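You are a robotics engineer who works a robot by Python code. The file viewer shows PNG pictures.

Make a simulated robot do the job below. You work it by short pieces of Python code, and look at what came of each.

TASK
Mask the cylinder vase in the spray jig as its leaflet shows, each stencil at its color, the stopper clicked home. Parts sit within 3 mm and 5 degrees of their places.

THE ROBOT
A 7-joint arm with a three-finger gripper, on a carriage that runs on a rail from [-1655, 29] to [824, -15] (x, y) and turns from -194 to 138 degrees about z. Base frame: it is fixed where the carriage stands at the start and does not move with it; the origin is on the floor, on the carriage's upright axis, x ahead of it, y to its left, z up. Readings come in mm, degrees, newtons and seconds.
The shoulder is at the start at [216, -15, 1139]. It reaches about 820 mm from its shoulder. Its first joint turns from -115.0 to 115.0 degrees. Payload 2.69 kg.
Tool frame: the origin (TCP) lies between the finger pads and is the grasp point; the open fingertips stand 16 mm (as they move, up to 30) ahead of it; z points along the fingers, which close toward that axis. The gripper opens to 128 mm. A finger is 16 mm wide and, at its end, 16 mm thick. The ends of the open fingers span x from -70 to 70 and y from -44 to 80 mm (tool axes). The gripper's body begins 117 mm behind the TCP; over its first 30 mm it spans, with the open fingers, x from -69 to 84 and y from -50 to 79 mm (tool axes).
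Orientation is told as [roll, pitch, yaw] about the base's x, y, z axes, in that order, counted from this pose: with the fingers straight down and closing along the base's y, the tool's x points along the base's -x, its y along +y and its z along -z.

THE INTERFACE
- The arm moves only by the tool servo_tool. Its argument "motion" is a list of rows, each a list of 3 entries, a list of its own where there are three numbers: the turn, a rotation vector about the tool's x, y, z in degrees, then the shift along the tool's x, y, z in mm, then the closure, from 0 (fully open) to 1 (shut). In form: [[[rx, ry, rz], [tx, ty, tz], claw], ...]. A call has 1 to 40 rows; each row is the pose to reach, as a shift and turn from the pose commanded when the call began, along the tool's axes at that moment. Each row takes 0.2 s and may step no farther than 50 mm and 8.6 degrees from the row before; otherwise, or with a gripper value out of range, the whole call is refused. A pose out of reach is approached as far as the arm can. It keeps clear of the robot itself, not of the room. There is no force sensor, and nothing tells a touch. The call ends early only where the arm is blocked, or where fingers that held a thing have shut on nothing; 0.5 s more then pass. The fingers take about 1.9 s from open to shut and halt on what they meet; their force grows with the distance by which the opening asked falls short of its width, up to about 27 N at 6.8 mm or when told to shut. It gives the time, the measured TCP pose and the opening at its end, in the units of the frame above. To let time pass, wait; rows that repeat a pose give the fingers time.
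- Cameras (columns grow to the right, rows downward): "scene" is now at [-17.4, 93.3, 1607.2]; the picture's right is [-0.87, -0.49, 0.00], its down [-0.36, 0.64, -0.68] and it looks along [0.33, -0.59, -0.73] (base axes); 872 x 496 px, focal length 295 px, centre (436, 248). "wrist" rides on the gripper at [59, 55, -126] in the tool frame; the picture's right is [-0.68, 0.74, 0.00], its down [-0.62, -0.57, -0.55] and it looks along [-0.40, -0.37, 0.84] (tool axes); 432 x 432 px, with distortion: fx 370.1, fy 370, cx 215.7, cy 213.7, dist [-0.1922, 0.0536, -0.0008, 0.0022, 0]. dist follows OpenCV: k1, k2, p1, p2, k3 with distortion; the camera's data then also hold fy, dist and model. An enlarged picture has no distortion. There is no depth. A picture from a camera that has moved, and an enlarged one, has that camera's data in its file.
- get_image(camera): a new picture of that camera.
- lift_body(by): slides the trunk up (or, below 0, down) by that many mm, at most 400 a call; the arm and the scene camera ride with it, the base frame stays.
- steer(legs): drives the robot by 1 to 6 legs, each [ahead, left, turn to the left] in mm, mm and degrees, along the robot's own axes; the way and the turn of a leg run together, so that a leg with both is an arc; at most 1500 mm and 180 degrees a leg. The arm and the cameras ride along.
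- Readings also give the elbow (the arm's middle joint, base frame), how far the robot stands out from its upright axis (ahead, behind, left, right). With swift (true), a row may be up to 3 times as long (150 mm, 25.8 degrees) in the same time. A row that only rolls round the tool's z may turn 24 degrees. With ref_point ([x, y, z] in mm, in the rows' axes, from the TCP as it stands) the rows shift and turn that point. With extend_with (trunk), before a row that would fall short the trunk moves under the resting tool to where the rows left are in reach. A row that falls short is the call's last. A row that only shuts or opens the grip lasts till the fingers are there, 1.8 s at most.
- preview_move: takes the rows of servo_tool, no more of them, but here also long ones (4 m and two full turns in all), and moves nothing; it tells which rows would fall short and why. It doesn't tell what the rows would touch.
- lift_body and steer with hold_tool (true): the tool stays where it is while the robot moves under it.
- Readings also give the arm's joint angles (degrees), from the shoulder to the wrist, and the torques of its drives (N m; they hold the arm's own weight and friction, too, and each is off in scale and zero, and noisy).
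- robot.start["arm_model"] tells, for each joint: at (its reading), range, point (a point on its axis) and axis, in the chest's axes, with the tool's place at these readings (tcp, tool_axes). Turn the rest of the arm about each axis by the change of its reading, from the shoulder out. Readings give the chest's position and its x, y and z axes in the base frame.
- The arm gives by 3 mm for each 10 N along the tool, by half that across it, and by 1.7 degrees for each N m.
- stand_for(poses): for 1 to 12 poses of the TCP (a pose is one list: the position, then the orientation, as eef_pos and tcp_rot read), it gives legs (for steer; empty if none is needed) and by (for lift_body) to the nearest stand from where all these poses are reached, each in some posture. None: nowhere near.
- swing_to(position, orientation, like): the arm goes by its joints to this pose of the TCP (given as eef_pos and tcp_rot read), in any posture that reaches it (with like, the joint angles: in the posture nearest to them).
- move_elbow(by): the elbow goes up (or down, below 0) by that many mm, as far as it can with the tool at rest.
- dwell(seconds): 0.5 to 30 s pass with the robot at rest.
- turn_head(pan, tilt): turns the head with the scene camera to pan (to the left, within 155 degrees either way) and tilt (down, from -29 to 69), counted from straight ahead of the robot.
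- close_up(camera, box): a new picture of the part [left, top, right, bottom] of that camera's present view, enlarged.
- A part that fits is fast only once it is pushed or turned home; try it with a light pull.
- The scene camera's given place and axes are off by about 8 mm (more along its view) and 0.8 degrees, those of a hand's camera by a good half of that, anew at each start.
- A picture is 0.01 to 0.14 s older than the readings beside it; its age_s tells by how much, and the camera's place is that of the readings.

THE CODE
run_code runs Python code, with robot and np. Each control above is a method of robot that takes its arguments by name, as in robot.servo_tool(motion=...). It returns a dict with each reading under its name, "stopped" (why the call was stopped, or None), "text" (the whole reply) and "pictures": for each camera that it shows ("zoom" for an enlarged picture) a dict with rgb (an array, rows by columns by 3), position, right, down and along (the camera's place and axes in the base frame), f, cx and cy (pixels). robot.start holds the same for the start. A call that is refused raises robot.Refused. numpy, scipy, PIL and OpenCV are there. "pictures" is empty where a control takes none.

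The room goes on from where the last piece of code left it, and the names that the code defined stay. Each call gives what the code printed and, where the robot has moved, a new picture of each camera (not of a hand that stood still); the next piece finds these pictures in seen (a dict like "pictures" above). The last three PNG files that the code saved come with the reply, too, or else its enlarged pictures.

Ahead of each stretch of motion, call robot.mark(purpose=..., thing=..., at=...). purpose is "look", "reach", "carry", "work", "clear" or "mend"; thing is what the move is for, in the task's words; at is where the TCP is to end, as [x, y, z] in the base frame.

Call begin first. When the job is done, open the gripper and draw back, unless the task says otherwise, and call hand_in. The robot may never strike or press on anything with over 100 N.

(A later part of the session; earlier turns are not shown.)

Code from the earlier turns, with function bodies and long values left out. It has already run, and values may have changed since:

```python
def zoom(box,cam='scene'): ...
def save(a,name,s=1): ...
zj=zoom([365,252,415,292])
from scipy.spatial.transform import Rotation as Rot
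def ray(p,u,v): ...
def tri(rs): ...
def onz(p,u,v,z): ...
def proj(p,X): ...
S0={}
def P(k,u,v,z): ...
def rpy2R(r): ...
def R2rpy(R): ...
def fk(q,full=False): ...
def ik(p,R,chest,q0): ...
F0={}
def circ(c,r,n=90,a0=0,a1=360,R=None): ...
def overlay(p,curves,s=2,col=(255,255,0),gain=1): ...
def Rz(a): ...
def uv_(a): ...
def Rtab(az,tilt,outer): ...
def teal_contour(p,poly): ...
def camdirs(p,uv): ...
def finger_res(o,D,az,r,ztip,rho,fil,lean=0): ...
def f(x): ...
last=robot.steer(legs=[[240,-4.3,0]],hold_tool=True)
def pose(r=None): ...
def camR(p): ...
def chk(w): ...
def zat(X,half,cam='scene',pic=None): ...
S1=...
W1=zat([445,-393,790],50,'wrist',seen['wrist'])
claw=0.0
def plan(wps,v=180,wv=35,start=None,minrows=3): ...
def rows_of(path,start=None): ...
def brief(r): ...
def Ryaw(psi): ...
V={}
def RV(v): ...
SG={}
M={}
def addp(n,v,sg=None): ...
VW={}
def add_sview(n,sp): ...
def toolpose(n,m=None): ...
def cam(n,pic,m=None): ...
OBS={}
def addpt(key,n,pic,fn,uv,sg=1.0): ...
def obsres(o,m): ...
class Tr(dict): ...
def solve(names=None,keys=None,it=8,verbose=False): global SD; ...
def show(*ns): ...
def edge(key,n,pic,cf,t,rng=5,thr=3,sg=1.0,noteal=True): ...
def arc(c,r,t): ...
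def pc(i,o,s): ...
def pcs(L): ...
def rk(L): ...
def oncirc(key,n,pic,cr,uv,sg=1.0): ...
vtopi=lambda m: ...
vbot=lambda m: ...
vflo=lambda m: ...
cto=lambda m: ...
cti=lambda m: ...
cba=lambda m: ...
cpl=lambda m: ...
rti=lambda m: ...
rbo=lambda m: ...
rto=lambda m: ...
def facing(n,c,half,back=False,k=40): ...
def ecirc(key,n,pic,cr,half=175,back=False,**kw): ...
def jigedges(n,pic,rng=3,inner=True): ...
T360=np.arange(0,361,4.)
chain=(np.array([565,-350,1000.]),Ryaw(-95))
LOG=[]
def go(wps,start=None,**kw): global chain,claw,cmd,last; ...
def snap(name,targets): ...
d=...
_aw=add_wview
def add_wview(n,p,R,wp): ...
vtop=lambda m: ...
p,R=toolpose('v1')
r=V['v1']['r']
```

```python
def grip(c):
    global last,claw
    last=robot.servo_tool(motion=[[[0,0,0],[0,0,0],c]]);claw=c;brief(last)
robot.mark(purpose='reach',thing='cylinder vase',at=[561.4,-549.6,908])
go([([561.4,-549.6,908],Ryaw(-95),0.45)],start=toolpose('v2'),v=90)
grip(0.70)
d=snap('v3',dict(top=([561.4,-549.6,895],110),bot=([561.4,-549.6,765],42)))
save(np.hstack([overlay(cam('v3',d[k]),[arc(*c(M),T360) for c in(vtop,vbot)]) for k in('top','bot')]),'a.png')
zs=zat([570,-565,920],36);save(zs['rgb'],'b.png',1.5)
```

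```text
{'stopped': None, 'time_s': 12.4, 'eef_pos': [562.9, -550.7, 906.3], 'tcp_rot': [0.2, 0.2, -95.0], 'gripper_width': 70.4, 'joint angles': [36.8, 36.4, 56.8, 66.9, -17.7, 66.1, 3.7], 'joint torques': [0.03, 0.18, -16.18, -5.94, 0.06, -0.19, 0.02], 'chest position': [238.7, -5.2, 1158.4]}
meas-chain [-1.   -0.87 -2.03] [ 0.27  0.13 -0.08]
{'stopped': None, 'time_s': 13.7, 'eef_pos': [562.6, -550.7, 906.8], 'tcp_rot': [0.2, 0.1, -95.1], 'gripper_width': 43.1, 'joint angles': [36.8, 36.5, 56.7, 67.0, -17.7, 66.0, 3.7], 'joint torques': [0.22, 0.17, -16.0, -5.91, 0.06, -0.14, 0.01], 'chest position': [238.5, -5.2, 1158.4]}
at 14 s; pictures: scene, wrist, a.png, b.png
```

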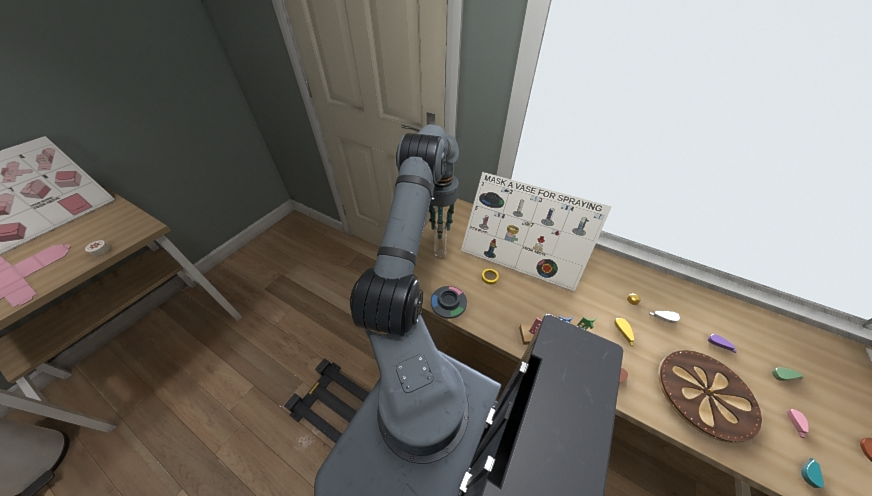

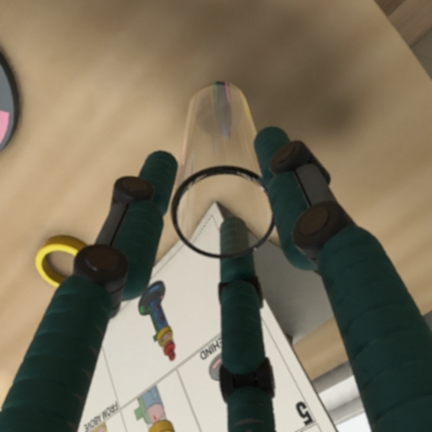

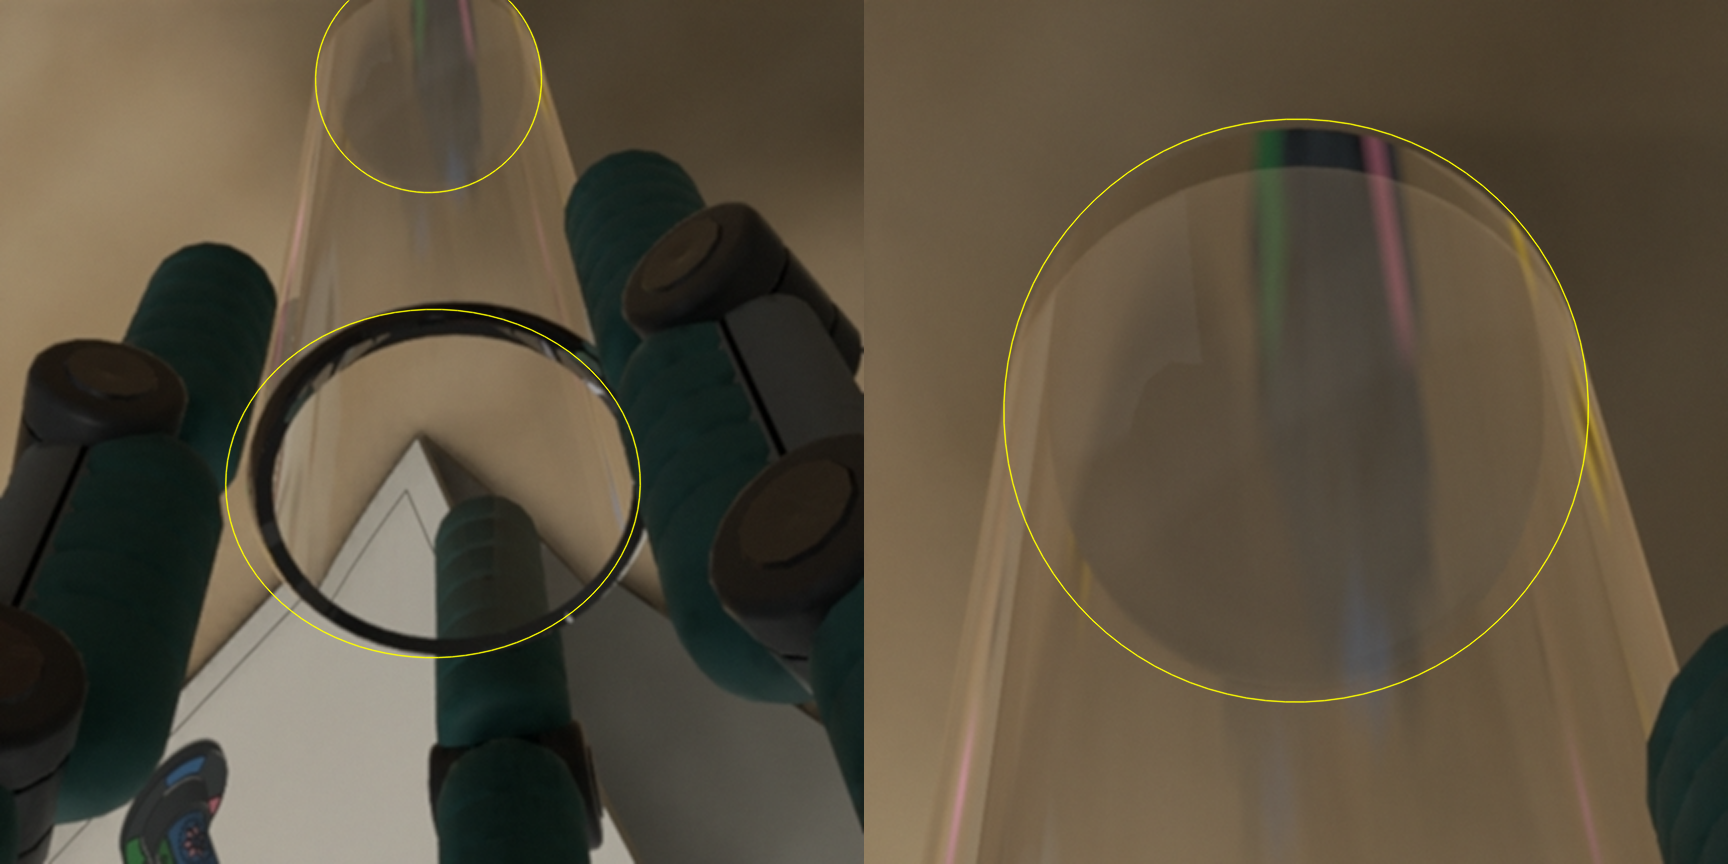

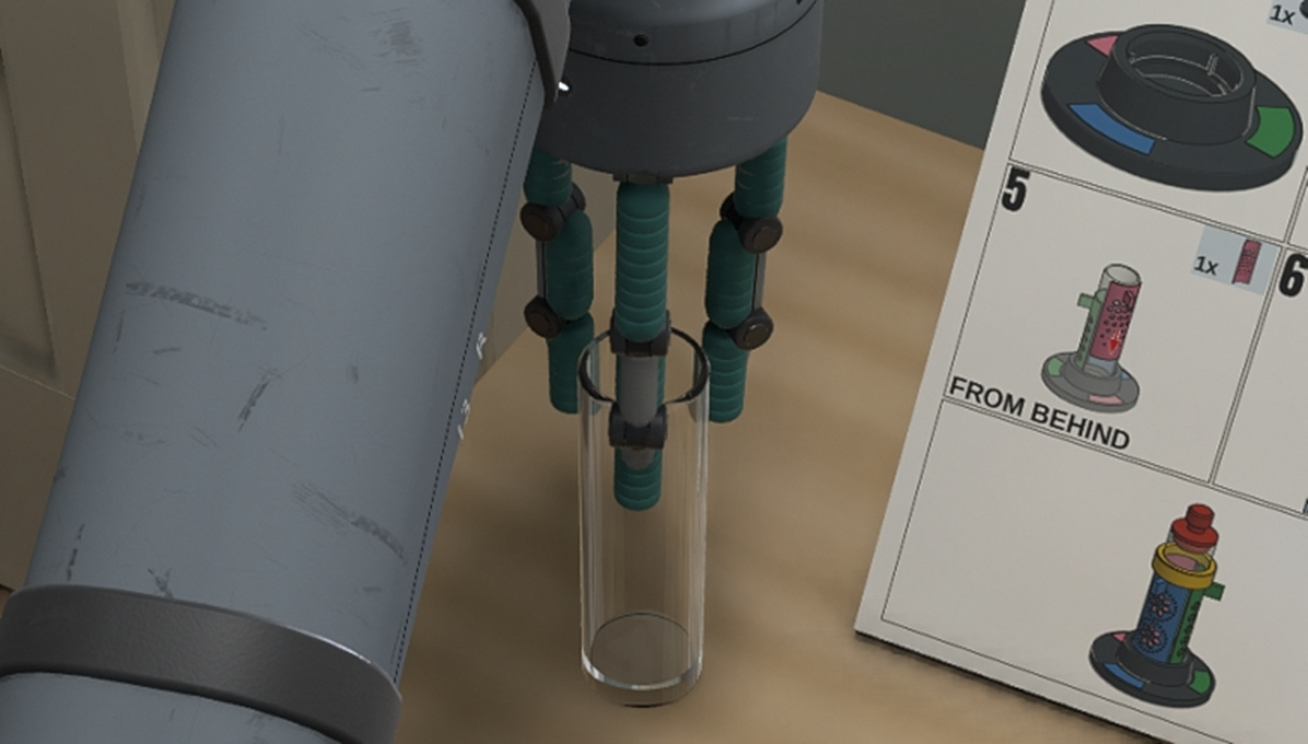

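```python
d['ring']=zat([355,-538,770],40,'wrist',cam('v3',d['w']))
addpt('l_v3','v3',d['top'],lambda m:m['leaf'],np.array([(406,490)])/2,.7)
def cstart():
    e=np.mean([m[0]-c[0] for c,m in LOG[-6:]],0);r=np.mean([Rot.from_matrix(m[1]@c[1].T).as_rotvec(degrees=True) for c,m in LOG[-6:]],0)
    return chain[0]+e,RV(r)@chain[1]
robot.mark(purpose='carry',thing='cylinder vase',at=[433.9,-375.7,919])
go([([561.5,-549.6,935],Ryaw(-95),0.7,90),([530,-506,968],Ryaw(-95),0.7),([452,-400,966],Ryaw(-95),0.7),([433.9,-375.7,947],Ryaw(-95),0.7,60)],start=cstart(),v=150)
d=snap('v4',dict(jig=([434,-376,778],85),bot=([434,-376,795],56),top=([434,-376,948],65),rack=([110,-425,830],75),ring=([355,-538,770],40)))
jigedges('v4',d['jig'],6,inner=False);solve();jigedges('v4',d['jig'],3,inner=False);solve();show('jig','d_v4','wm');print(toolpose('v4')[0],R2rpy(toolpose('v4')[1]))
p,R=toolpose('v4')
cs=[circ([0,0,146.3],22)@R.T+p,circ([0,0,-1.5],22)@R.T+p,arc(*cti(M),T360)]
save(np.hstack([overlay(cam('v4',d[k]),cs,gain=1.5) for k in('top','bot')]),'a.png')
sp=robot.get_image(camera='scene')['pictures']['scene'];add_sview('s4',sp)
zs=zat([434,-376,830],30,pic=cam('s4',sp));save(overlay(cam('s4',zs),cs),'b.png')
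```

```text
{'stopped': None, 'time_s': 16.8, 'eef_pos': [433.6, -373.8, 946.0], 'tcp_rot': [0.3, -0.1, -95.1], 'gripper_width': 43.1, 'joint angles': [20.7, 71.8, 26.0, 121.0, -9.1, 38.1, -7.8], 'joint torques': [0.09, 0.03, -10.98, -5.04, -0.03, -0.1, 0.04], 'chest position': [238.6, -5.3, 1158.4]}
meas-chain [-1.55  0.98 -1.21] [ 0.12 -0.09 -0.14]
jig [ 433.77 -375.74  772.31   30.34] +- [0.4  0.35 1.24 0.07]
d_v4 [ 0.33 -0.14  0.27 -0.   -0.01  0.03] +- [0.39 0.36 0.42 0.07 0.07 0.06]
wm [ 2.14 -0.8   0.73 -0.13  0.45  0.28] +- [0.24 0.23 1.05 0.07 0.06 0.05]
[ 434.18 -374.05  946.38] [  0.32  -0.12 -94.97]
at 17 s; pictures: scene, wrist, a.png, b.png
```

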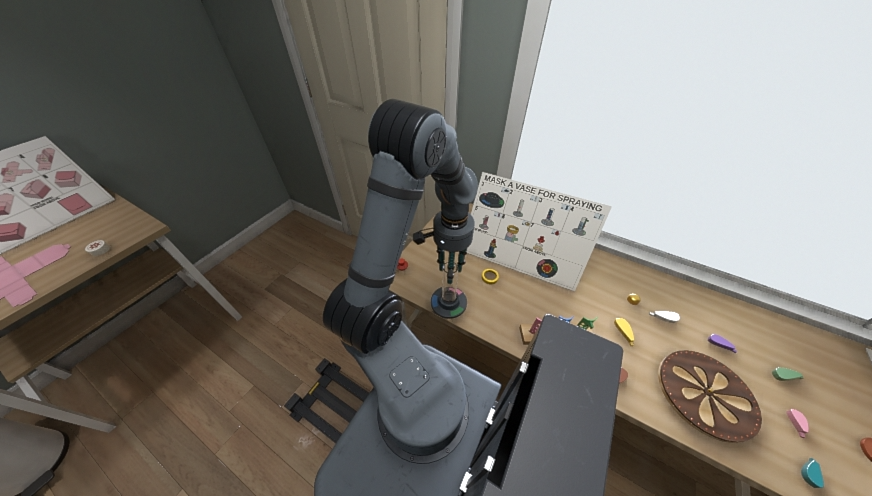

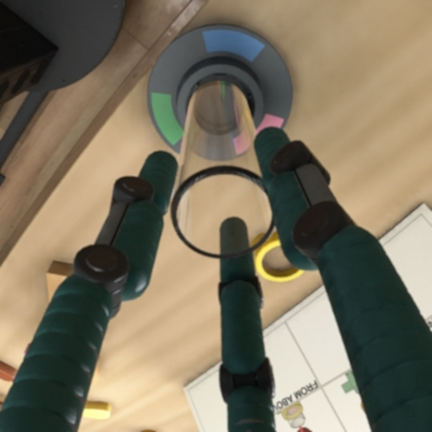

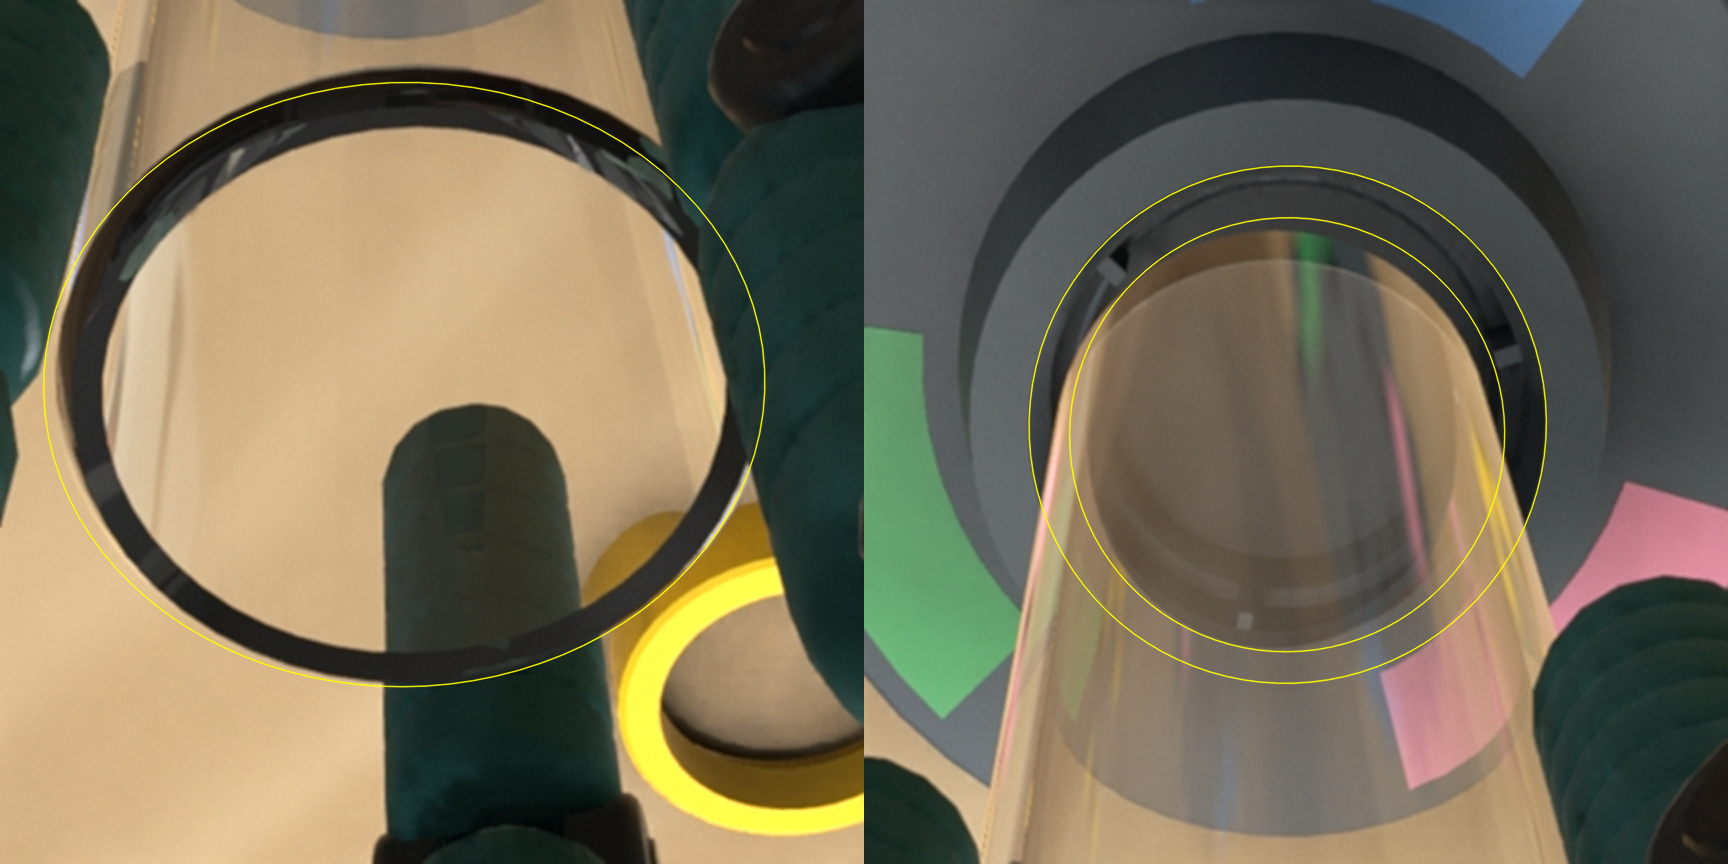

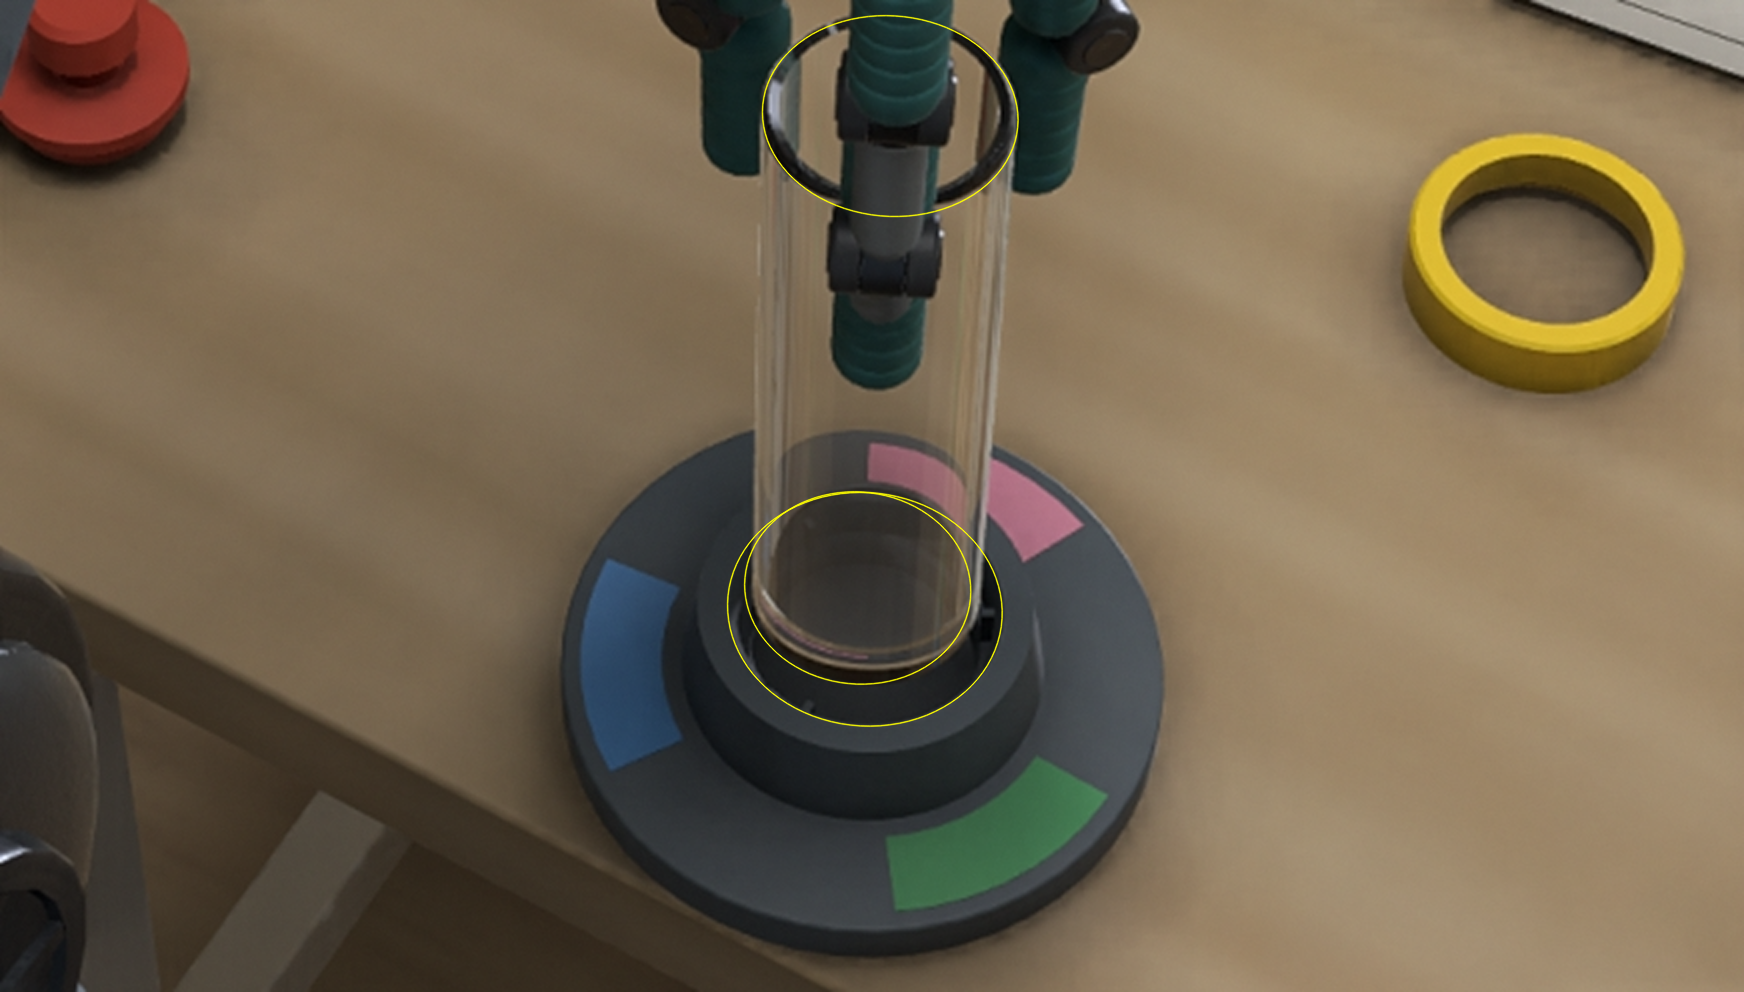

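```python
S4=zs;jigedges('s4',S4,4,inner=False)
def silh(key,n,pic,ax,t,rng=4,thr=2,sides=(-1,1)):
    """ax(m)->(a,b,r): outline of a cylinder from a to b"""
    for s_ in sides:
        def cf(m,t,s_=s_):
            a,b,r=ax(m);u=(b-a)/np.linalg.norm(b-a);o=cam(n,{},m)['position']-a;o=o-u*(o@u);D=np.linalg.norm(o);o/=D
            return a+np.outer(t,b-a)+r*(o*r/D+s_*np.cross(u,o)*np.sqrt(1-(r/D)**2))
        edge(f'{key}{s_}_{n}',n,pic,cf,t,rng=rng,thr=thr)
def onsil(key,n,pic,ax,uv,sg=0.15):
    uv=np.array(uv,float)
    def f(m):
        a,b,r=ax(m);u=(b-a)/np.linalg.norm(b-a);c=cam(n,pic,m);out=[]
        for q in uv:
            o,dd=ray(c,*q);k=np.cross(u,dd);out.append(abs((o-a)@k)/np.linalg.norm(k)-r)
        return np.array(out)/sg
    OBS[key]=dict(custom=f,sg=sg)
addp('vh',[432.5,-374.5,434.2,-374])
vax=lambda m:(np.r_[m['vh'][:2],800.1],np.r_[m['vh'][2:],948],m['vase'][0])
onsil('vh_s4','s4',S4,vax,np.array([(752,570),(754,440),(760,200),(980,600),(991,470),(1012,220)])/2,.3)
onsil('vh_v4','v4',d['bot'],vax,(np.array([(1056,400),(1018,610),(1501,430),(1548,600)])-[864,0])/2)
onsil('vh_v4t','v4',d['top'],vax,np.array([(82,200),(62,300),(660,140)])/2)
solve();
silh('vh','s4',S4,vax,np.linspace(.05,.85,20),1.5);silh('vh','v4',d['bot'],vax,np.linspace(.05,.5,20),2)
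addp('rib',[23.3,26,14,1])
def ribs(L):
    return lambda m:np.array([m['jig'][:3]+m['rib'][o]*uv_(m['jig'][3]+a)+s_*m['rib'][3]*uv_(m['jig'][3]+a+90)+[0,0,m['rib'][2]] for a,o,s_ in L])
addpt('rib_v1','v1',V['v1']['hub'],ribs([(180,0,0),(180,1,0),(60,0,0),(60,1,0),(-60,0,0)]),(np.array([(1129,804),(1126,829),(946,446),(922,430),(1392,526)])-[864,0])/2)
addpt('rib_v4','v4',d['bot'],ribs([(60,0,0),(60,1,0),(-60,0,0),(-60,1,0)]),(np.array([(1121,278),(1103,261),(1496,359),(1521,351)])-[864,0])/2)
solve();show('vh','jig','rib','vase','d_s4','d_v4');print(toolpose('v4')[0],R2rpy(toolpose('v4')[1]),cstart()[0],R2rpy(cstart()[1]))
for k in OBS:
    if k.startswith('vh') or k.startswith('rib'): print(k,obsres(OBS[k],M))
```

```text
vh [ 433.17 -374.07  434.41 -374.6 ] +- [0.41 0.36 0.47 0.42]
jig [ 433.74 -375.74  772.25   30.34] +- [0.4  0.35 1.1  0.07]
rib [22.82 25.46 16.44  1.  ] +- [ 0.11  0.12  0.18 50.  ]
vase [ 22.13 148.94  19.1    6.78] +- [0.06 0.49 0.13 0.62]
d_s4 [-0.06  0.03 -0.04  0.01 -0.01  0.  ] +- [0.57 0.56 0.57 0.06 0.07 0.07]
d_v4 [ 0.33 -0.13  0.36 -0.01 -0.01  0.03] +- [0.38 0.35 0.41 0.07 0.07 0.06]
[ 434.18 -374.04  946.47] [  0.31  -0.12 -94.96] [ 433.63 -375.01  945.86] [  0.1   -0.03 -95.03]
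vh_s4 [0.17 0.67 0.14 0.33 0.47 0.63]
vh_v4 [2.1  1.7  2.84 0.49]
vh_v4t [ -0.27   0.52 -23.71]
vh-1_s4 [-0.13  0.06 -0.35 -0.16  0.03  0.23  0.21  0.2   0.4   0.79  0.99  0.97  1.17  1.15 -0.91 -0.92 -0.73 -0.76]
vh1_s4 [-0.31 -0.13  0.06 -0.15 -0.16 -0.36  0.01  0.    0.38 -0.02 -0.03  0.15 -0.05 -0.06 -0.27  0.11  0.29  0.47  0.65  0.64]
vh-1_v4 [-0.3  -0.28 -0.26 -0.24 -0.21 -0.19 -0.17 -0.14 -0.12 -0.09 -0.07 -0.44 -0.21 -0.18 -0.15 -0.12 -0.29 -0.26 -0.23]
vh1_v4 [0.22 0.24 0.25 0.27 0.28 0.3  0.31 0.33 0.35 0.36 0.38 0.4  0.42 0.44 0.26 0.28 0.3  0.32 0.36]
rib_v1 [ 0.15  0.42  0.1  -0.38  0.49  0.12  0.04 -0.74  0.94 -0.08]
rib_v4 [ 0.26  0.96 -0.66  0.56  0.25  0.37  0.06  0.32]
at 17 s; pictures: none, as the robot has not moved
```

```python
p,R=toolpose('v4');a_,b_,_=vax(M);vb_t=R.T@(a_-p);vt_t=R.T@(b_-p);print(vb_t,vt_t)
def rel(steps,v=40,about=None,**kw):
    """steps: (shift in base, rotvec in base, claw) cumulative from now"""
    p,R=cstart();c=p if about is None else np.array(about)
    return go([(c+RV(r)@(p-c)+np.array(s_),RV(r)@R,cl) for s_,r,cl in steps],start=(p,R),v=v,**kw)
def locate(n,pic,inner=False):
    jigedges(n,pic,7,inner=inner);solve(['d_'+n]);jigedges(n,pic,3,inner=inner);solve(['d_'+n]);return toolpose(n)
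Z3=[0,0,0]
rel([([0.5,-1.6,-9],Z3,claw)],v=30)
d=snap('v5',dict(jig=([434,-376,778],88)))
p,R=locate('v5',d['jig']);print(p,R2rpy(R),'bottom',p+R@vb_t,'top',p+R@vt_t,M['d_v5'])
```

```text
[  0.19  -1.81 146.36] [-0.54  0.29 -1.53]
{'stopped': None, 'time_s': 17.9, 'eef_pos': [433.9, -375.2, 937.0], 'tcp_rot': [0.3, -0.1, -95.2], 'gripper_width': 43.1, 'joint angles': [20.6, 71.9, 27.6, 120.9, -8.6, 36.4, -7.2], 'joint torques': [0.07, -0.01, -10.64, -4.81, 0.03, -0.16, -0.01], 'chest position': [238.6, -5.4, 1158.4]}
meas-chain [-1.76  1.21 -1.22] [ 0.12 -0.09 -0.24]
[ 434.79 -375.41  937.57] [  0.32  -0.11 -95.07] bottom [ 433.8  -375.41  791.2 ] top [ 435.02 -375.97  939.1 ] [ 0.35 -0.27  0.21 -0.   -0.01  0.05]
at 18 s; pictures: scene, wrist, 072_zoom.png
```

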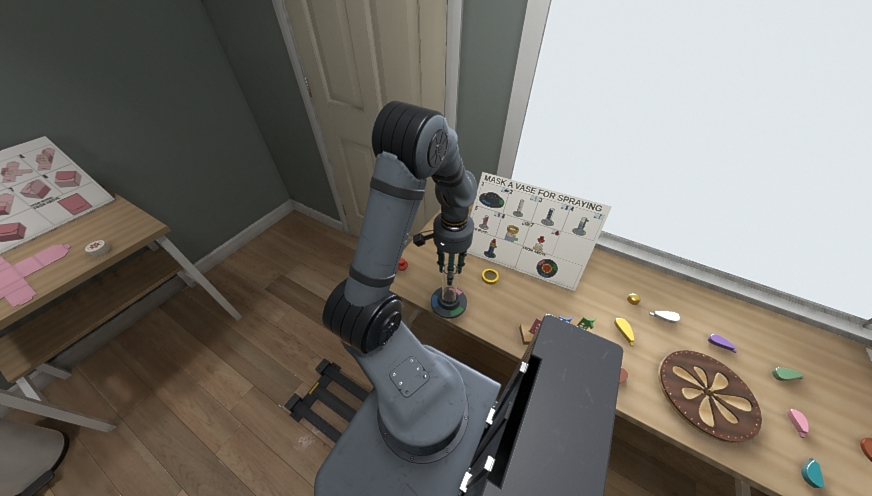

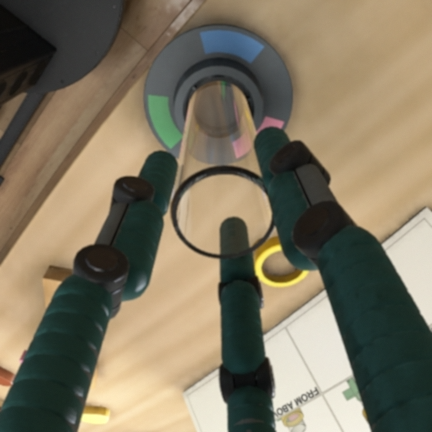

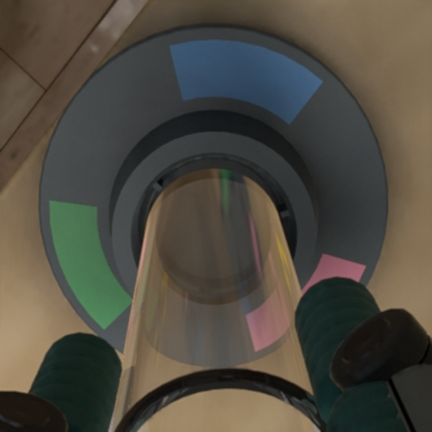

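```python
rel([([-0.05,-0.25,-3],[-0.05,-0.1,0],claw),([-0.05,-0.3,-19.8],[-0.2,-0.4,0],claw)],v=22,about=p+R@vb_t)
d=snap('v6',dict(jig=([434,-376,778],92),top=([434,-376,920],65)))
p,R=locate('v6',d['jig']);print(p,R2rpy(R),'bottom',p+R@vb_t,'top',p+R@vt_t,M['d_v6'])
cs=[circ(vt_t,22)@R.T+p,arc(*cti(M),T360),arc(M['jig'][:3]+[0,0,147.6],22,T360)]
zs=zat([434,-376,840],30,pic=cam('s4',sp));save(overlay(cam('s4',zs),cs[1:]),'b.png')
save(np.hstack([overlay(cam('v6',d[k]),cs[:2],gain=1.5) for k in('top','jig')]),'a.png')
```

```text
{'stopped': None, 'time_s': 19.9, 'eef_pos': [433.5, -374.7, 918.7], 'tcp_rot': [0.7, -0.3, -95.0], 'gripper_width': 43.1, 'joint angles': [20.1, 72.9, 30.6, 121.6, -6.7, 31.9, -7.3], 'joint torques': [0.15, 0.03, -9.95, -3.42, 0.08, -0.24, 0.03], 'chest position': [238.4, -5.0, 1158.4]}
meas-chain [-1.12  1.57  0.29] [ 0.09 -0.07 -0.04]
[ 433.18 -374.91  919.42] [  0.68  -0.31 -94.93] bottom [ 433.06 -375.5   773.05] top [ 433.41 -375.47  920.96] [-0.51 -0.39  0.1  -0.    0.04  0.04]
at 20 s; pictures: scene, wrist, b.png, a.png
```

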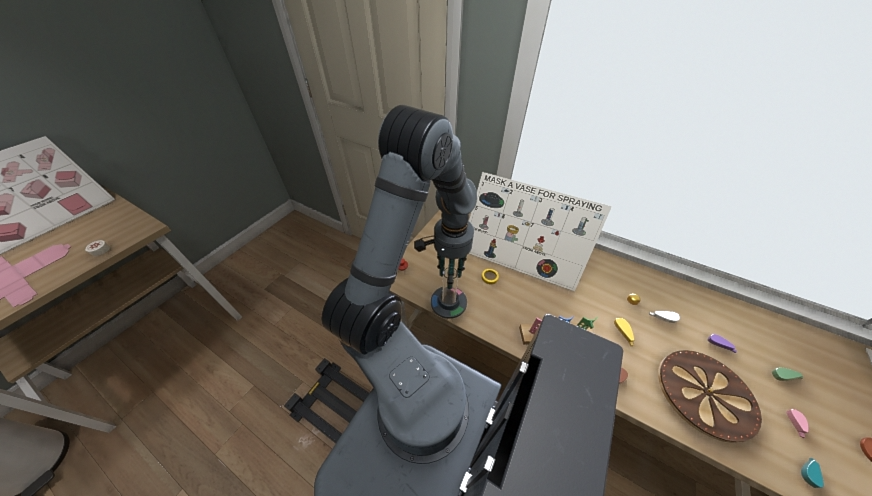

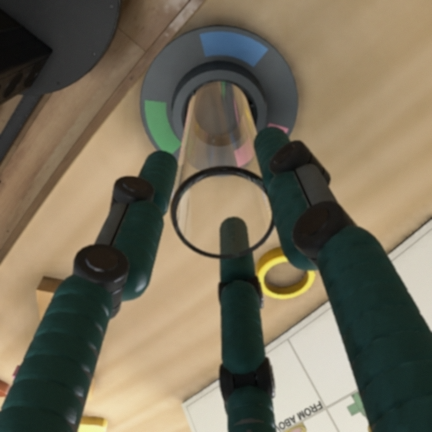

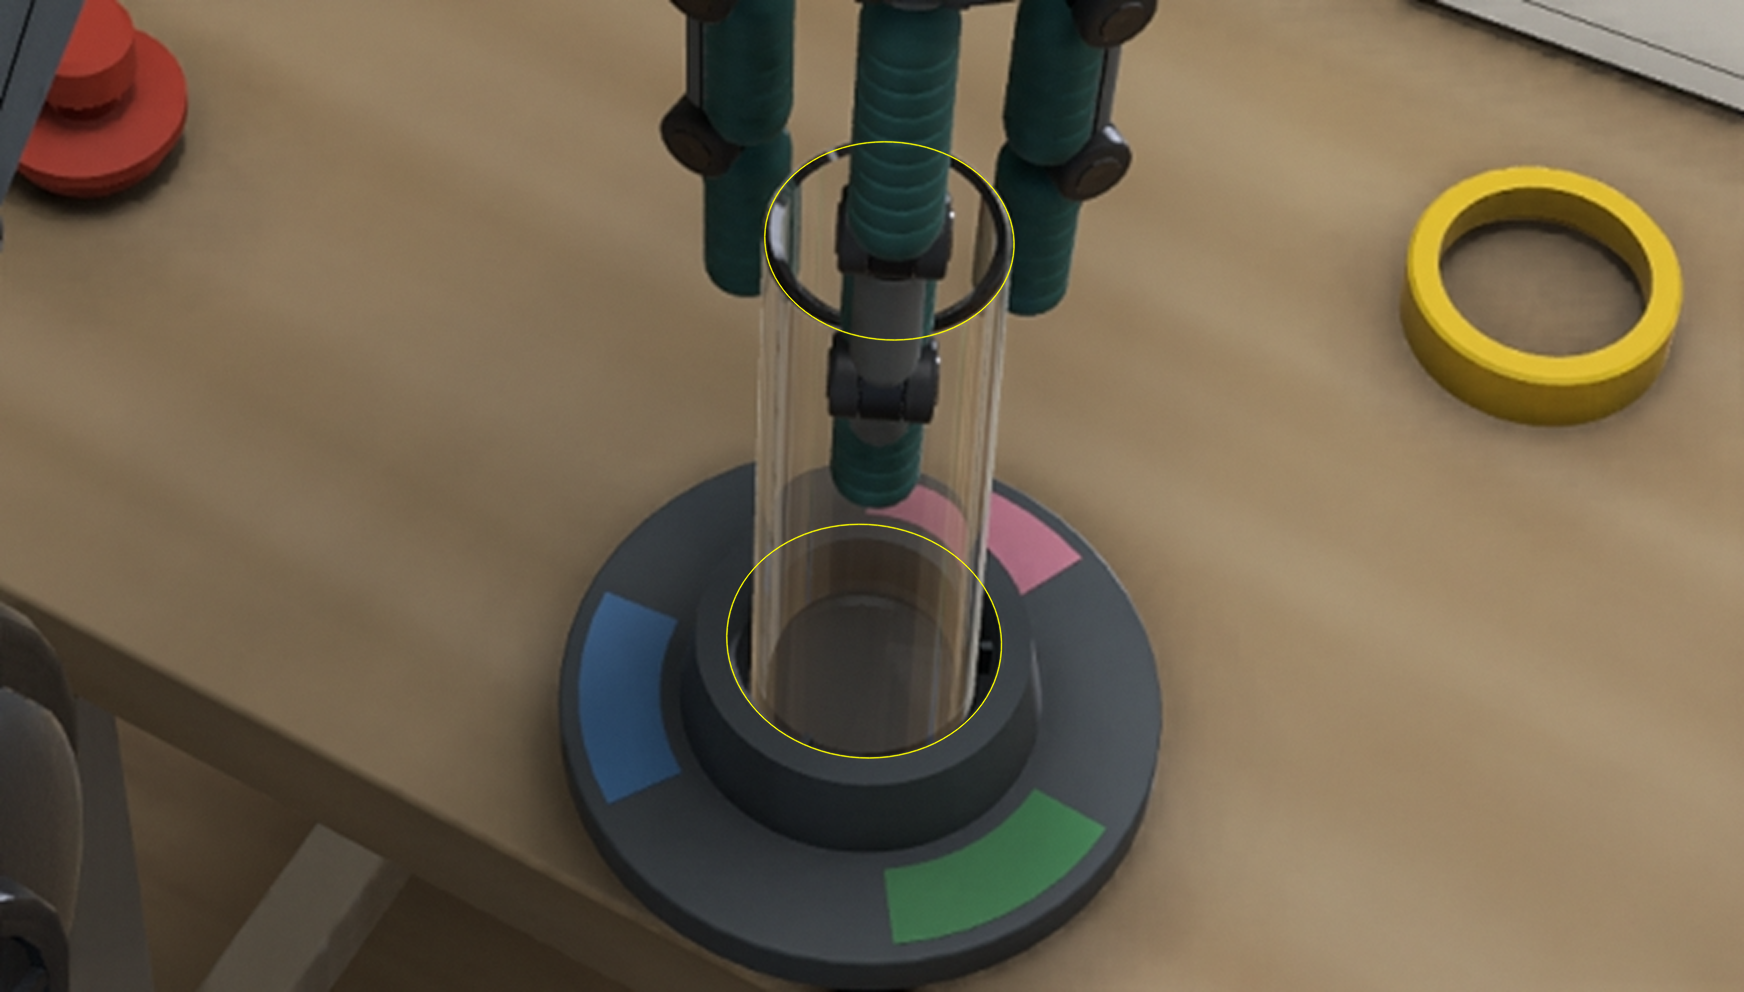

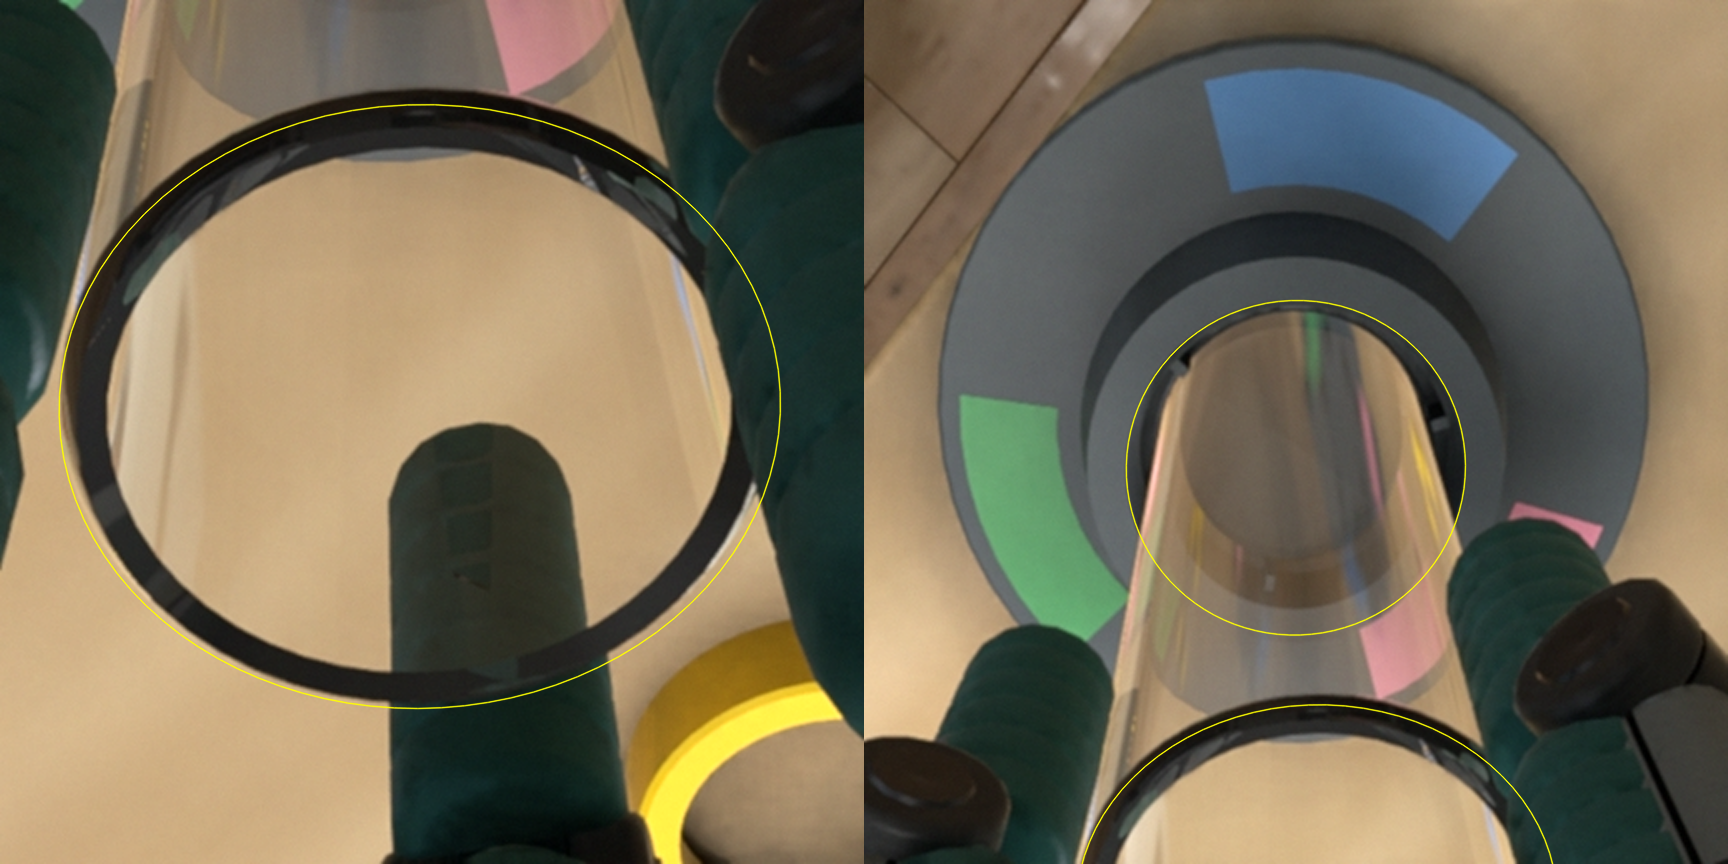

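```python
# sten: Ri,Ro,half angle,length ; tab: top below edge,height,outer radius,half thickness
addp('sten',[22.4,24.4,56,110],[.5,.5,3,20]);addp('tab',[10,20,43,2.6])
for k,x in dict(pink=[166,-417],blue=[111,-450],green=[56,-483]).items(): addp(k,x+[872,0,0,120.5],[50,50,50,3,3,5])
def sframe(x): return x[:3],RV([x[3],x[4],0])@Rz(x[5])
def sloc(m,spec):
    S,T=m['sten'],m['tab'];k=spec[0]
    if k=='o': return arc([0,0,0],S[1],spec[1]*S[2])[0]
    if k=='i': return arc([0,0,0],S[0],spec[1]*S[2])[0]
    if k=='ob': return arc([0,0,-S[3]],S[1],spec[1]*S[2])[0]
    if k=='ib': return arc([0,0,-S[3]],S[0],spec[1]*S[2])[0]
    if k=='t': return np.array([T[2] if spec[1] else np.sqrt(S[1]**2-T[3]**2),spec[2]*T[3],-T[0]-spec[3]*T[1]])
def spts(k,L):
    def f(m):
        o,R=sframe(m[k]);out=[]
        for l in L:
            if l[0]=='s':
                X=o+R@sloc(m,('o',l[1]));out.append(X+R[:,2]*(m['rack'][2]+m['rack'][6]-X[2])/R[2,2])
            else: out.append(o+R@sloc(m,l))
        return np.array(out)
    return f
L0=[('o',-1),('o',1),('i',-1),('i',1),('t',0,-1,0),('t',0,1,0),('t',1,-1,0),('t',1,1,0),('t',1,-1,1),('t',1,1,1),('s',-1),('s',1)]
c0=dict(pink=[(255,225),(465,222),(263,218),(458,215),(350,288),(375,288),(357,360),(383,360),(356,395),(381,395),(229,462),(426,459)],
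 blue=[(589,204),(799,200),(597,197),(793,193),(685,266),(711,265),(697,337),(723,336),(691,372),(716,372),(541,457),(738,454)],
 green=[(929,215),(1139,212),(936,208),(1134,205),(1026,279),(1052,278),(1038,350),(1064,349),(1024,383),(1050,382),(856,452),(1050,449)])
L1=[('t',1,-1,0),('t',1,-1,1),('t',0,-1,1),('i',1),('i',-1)]
c1=dict(pink=[(1049,459),(1074,412),(1133,421),(1155,552),(1139,463)],blue=[(1089,607),(1112,562),(1169,568),(1189,690),(1180,615)],green=[(1100,728),(1122,684),(1175,687),(1192,805),(1185,741)])
for k in c0:
    addpt(k+'_s0','s0',S0['rack'],spts(k,L0),np.array(c0[k])/1.5,1.2)
    addpt(k+'_v1','v1',V['v1']['rack'],spts(k,L1),(np.array(c1[k])-[864,0])/2,1)
solve(it=12);show('sten','tab','pink','blue','green','rack','jig')
print({k:obsres(OBS[k],M).std().round(2) for k in OBS if k.split('_')[0] in c0})
def swire(x,m=M):
    o,R=sframe(x) if len(x)==6 else x;S=m['sten'];t=np.linspace(-S[2],S[2],30);C=[]
    for z in (0,-S[3]): C.append(np.vstack([arc([0,0,z],S[1],t),arc([0,0,z],S[0],t[::-1]),arc([0,0,z],S[1],t[:1])]))
    for s_ in(-1,1):
        C.append(np.array([sloc(m,('o',s_)),sloc(m,('ob',s_))]));C.append(np.array([sloc(m,('t',a,s_,b)) for a,b in((0,0),(1,0),(1,1),(0,1))]))
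    return [c@R.T+o for c in C]
save(overlay(cam('v1',V['v1']['rack']),sum([swire(M[k]) for k in c0],[]),3),'a.png')
```

```text
sten [ 22.71  24.63  55.82 110.  ] +- [ 0.26  0.29  0.88 20.  ]
tab [ 7.12 12.42 40.31  2.49] +- [0.27 0.27 0.41 0.09]
pink [ 159.7  -412.22  870.08   -2.08   -0.93  120.73] +- [0.78 0.6  1.16 0.29 0.22 0.38]
blue [ 105.49 -448.78  869.42    0.16    0.15  120.76] +- [0.87 0.65 1.17 0.32 0.22 0.39]
green [  47.14 -478.77  869.85   -1.83   -1.11  120.05] +- [0.97 0.71 1.2  0.33 0.21 0.39]
rack [ 173.06 -356.63  759.7   210.44  209.77   55.83   21.39] +- [0.74 0.51 1.2  0.12 0.56 0.42 0.47]
jig [ 433.75 -375.6   772.23   30.3 ] +- [0.33 0.3  1.16 0.06]
{'pink_s0': np.float64(0.7), 'pink_v1': np.float64(1.02), 'blue_s0': np.float64(0.67), 'blue_v1': np.float64(0.71), 'green_s0': np.float64(0.75), 'green_v1': np.float64(0.82)}
at 20 s; pictures: a.png
```

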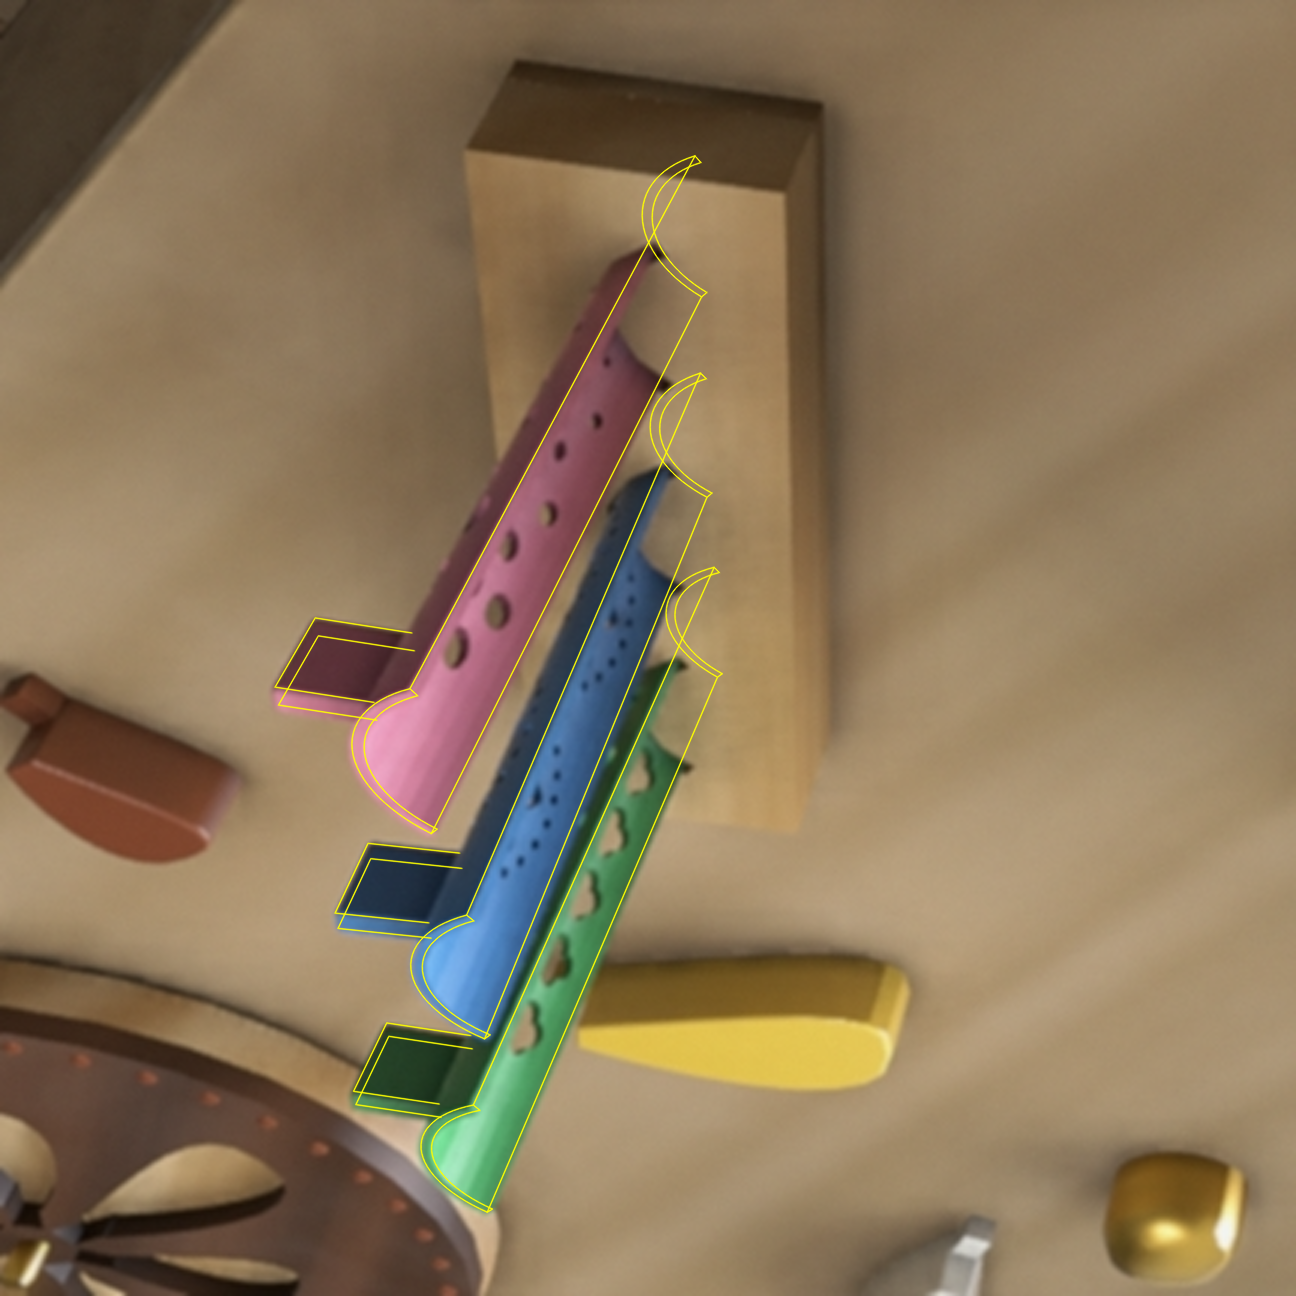

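```python
TILT=8;TIP=28.5
def grasp_local(rad=35.0,below=9.0):
    Rl=Rtab(0,TILT,'B');T=M['tab']
    c=np.array([rad,0,-T[0]-T[1]/2]);out=Rl@uv_(-30)
    return c+6.1*out-(TIP-below)*Rl[:,2],Rl
def grasp(o,R,**k):
    pl,Rl=grasp_local(**k);return o+R@pl,R@Rl
JA=dict(blue=0,green=120,pink=240)
for dz in (0,-80,-130):
    ch=np.array([238.5,-5.2,1158.4+dz]);print(dz)
    for k in JA:
        q=np.array(last['joint angles'])
        q,e=ik(*grasp(*sframe(M[k])),ch,q+[40,0,0,0,20,0,-70]);print(' pick',k,q,round(e,1))
        q=np.array(last['joint angles']);q[6]={'blue':80,'green':-40,'pink':-150}[k]
        q,e=ik(*grasp(M['jig'][:3]+[0,0,115],Rz(M['jig'][3]+JA[k])),ch,q);print(' place',k,q,round(e,1))
print(grasp(*sframe(M['blue'])))
```

```text
0
 pick blue [ 71.86  69.8   43.41 109.18   8.89  31.69 -75.6 ] 0.0
 place blue [  7.68  72.89  35.02 123.39 -28.09  23.27 114.05] 0.0
 pick green [ 81.31  62.24  48.81  96.69   7.49  40.32 -78.75] 0.0
 place green [ 15.06  91.94  33.98 126.16  18.06  22.73 -75.46] 0.0
 pick pink [ 61.36  82.87  39.71 120.75  23.62  24.2  -89.07] 0.0
 place pink [  29.94   60.11   42.36  104.99  -12.43   47.3  -162.64] 0.0
-80
 pick blue [ 73.83  67.53  31.02 108.42  -0.13  46.59 -73.45] 0.0
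 place blue [ 11.79  68.08  20.5  122.65 -23.66  40.4  100.16] 0.0
 pick green [ 82.99  60.24  37.65  95.97  -0.17  53.75 -77.24] 0.0
 place green [ 22.66  84.2   17.52 127.93   4.17  38.97 -68.97] 0.0
 pick pink [ 66.41  77.39  24.54 122.36   8.88  38.62 -80.27] 0.0
 place pink [  31.49   58.23   31.19  102.68  -17.16   63.39 -167.17] 0.0
-130
 pick blue [ 75.14  65.99  24.66 105.25  -5.23  57.69 -73.86] 0.0
 place blue [ 12.78  66.89  13.65 118.26 -24.64  53.45  93.09] 0.0
 pick green [ 84.51  58.41  31.87  93.09  -4.88  63.8  -77.43] 0.0
 place green [ 24.21  82.55   9.91 123.77  -2.81  52.51 -68.64] 0.0
 pick pink [ 67.74  75.91  17.01 119.14   1.55  50.73 -78.51] 0.0
 place pink [  32.85   56.56   25.6    98.76  -20.95   75.01 -170.73] 0.0
(array([  83.13, -411.2 ,  874.72]), array([[-0.01,  1.  ,  0.07],
       [ 0.99,  0.02, -0.12],
       [-0.12,  0.07, -0.99]]))
at 20 s; pictures: none, as the robot has not moved
```

```python
robot.mark(purpose='clear',thing='cylinder vase',at=[433.5,-375.5,975])
grip(0.55)
pg,Rg=grasp(*sframe(M['blue']))
pre=pg-38*Rg[:,2]
go([([433.5,-375.5,972],Ryaw(-95),0.55)],start=cstart(),v=110)
robot.mark(purpose='reach',thing='blue stencil',at=pg.tolist())
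go([([380,-378,984],Ryaw(-94),0.6),(pre+[0,0,70],Rg,0.79)],start=cstart(),v=190)
d=snap('v7',dict(rack=([105,-440,830],110),top=([92,-427,865],50)))
c0z=last['chest position'][2]
last=robot.lift_body(by=-70);brief(last);chain=(chain[0]+[0,0,last['chest position'][2]-c0z],chain[1])
d=snap('v8',dict(rack=([105,-440,830],130),top=([92,-427,865],60),slot=([95,-432,781],45)))
print(toolpose('v8')[0],cstart()[0])
save(np.hstack([overlay(cam('v8',d[k]),sum([swire(M[k]) for k in c0],[])) for k in('rack','top')]),'a.png')
save(np.hstack([d[k]['rgb'] for k in('rack','top')]),'b.png',2)
```

```text
{'stopped': None, 'time_s': 20.6, 'eef_pos': [432.8, -374.2, 917.8], 'tcp_rot': [0.7, -0.3, -95.0], 'gripper_width': 57.5, 'joint angles': [20.1, 73.0, 30.7, 121.7, -6.6, 31.6, -7.4], 'joint torques': [0.04, -0.14, -10.98, -3.99, -0.01, -0.17, 0.04], 'chest position': [238.5, -5.2, 1158.4]}
{'stopped': None, 'time_s': 22.1, 'eef_pos': [433.7, -374.3, 971.6], 'tcp_rot': [0.1, -0.3, -95.1], 'gripper_width': 57.5, 'joint angles': [21.8, 70.4, 21.9, 119.8, -11.4, 44.2, -8.5], 'joint torques': [0.24, -0.4, -9.86, -5.24, -0.11, 0.0, 0.0], 'chest position': [238.6, -5.3, 1158.4]}
meas-chain [-1.25  1.46 -1.39] [-0.14 -0.04 -0.2 ]
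{'stopped': None, 'time_s': 24.9, 'eef_pos': [80.8, -405.6, 981.9], 'tcp_rot': [4.1, -6.9, -89.7], 'gripper_width': 26.4, 'joint angles': [62.8, 81.0, 32.5, 97.8, -4.9, 57.7, -76.5], 'joint torques': [0.08, 0.19, -12.39, -5.65, 0.27, -0.06, 0.05], 'chest position': [237.6, -4.9, 1159.8]}
meas-chain [-1.23  2.43 -1.47] [-0.03 -0.21 -0.32]
{'stopped': None, 'time_s': 26.3, 'eef_pos': [80.8, -404.0, 913.7], 'tcp_rot': [3.9, -6.9, -89.8], 'gripper_width': 26.4, 'joint angles': [62.5, 81.3, 32.6, 97.7, -4.8, 57.5, -76.4], 'joint torques': [0.16, -0.12, -12.18, -5.36, 0.24, -0.1, 0.06], 'chest position': [239.4, -3.7, 1091.8]}
[  80.21 -404.16  913.65] [  80.71 -406.9   914.2 ]
at 26 s; pictures: scene, wrist, a.png, b.png
```

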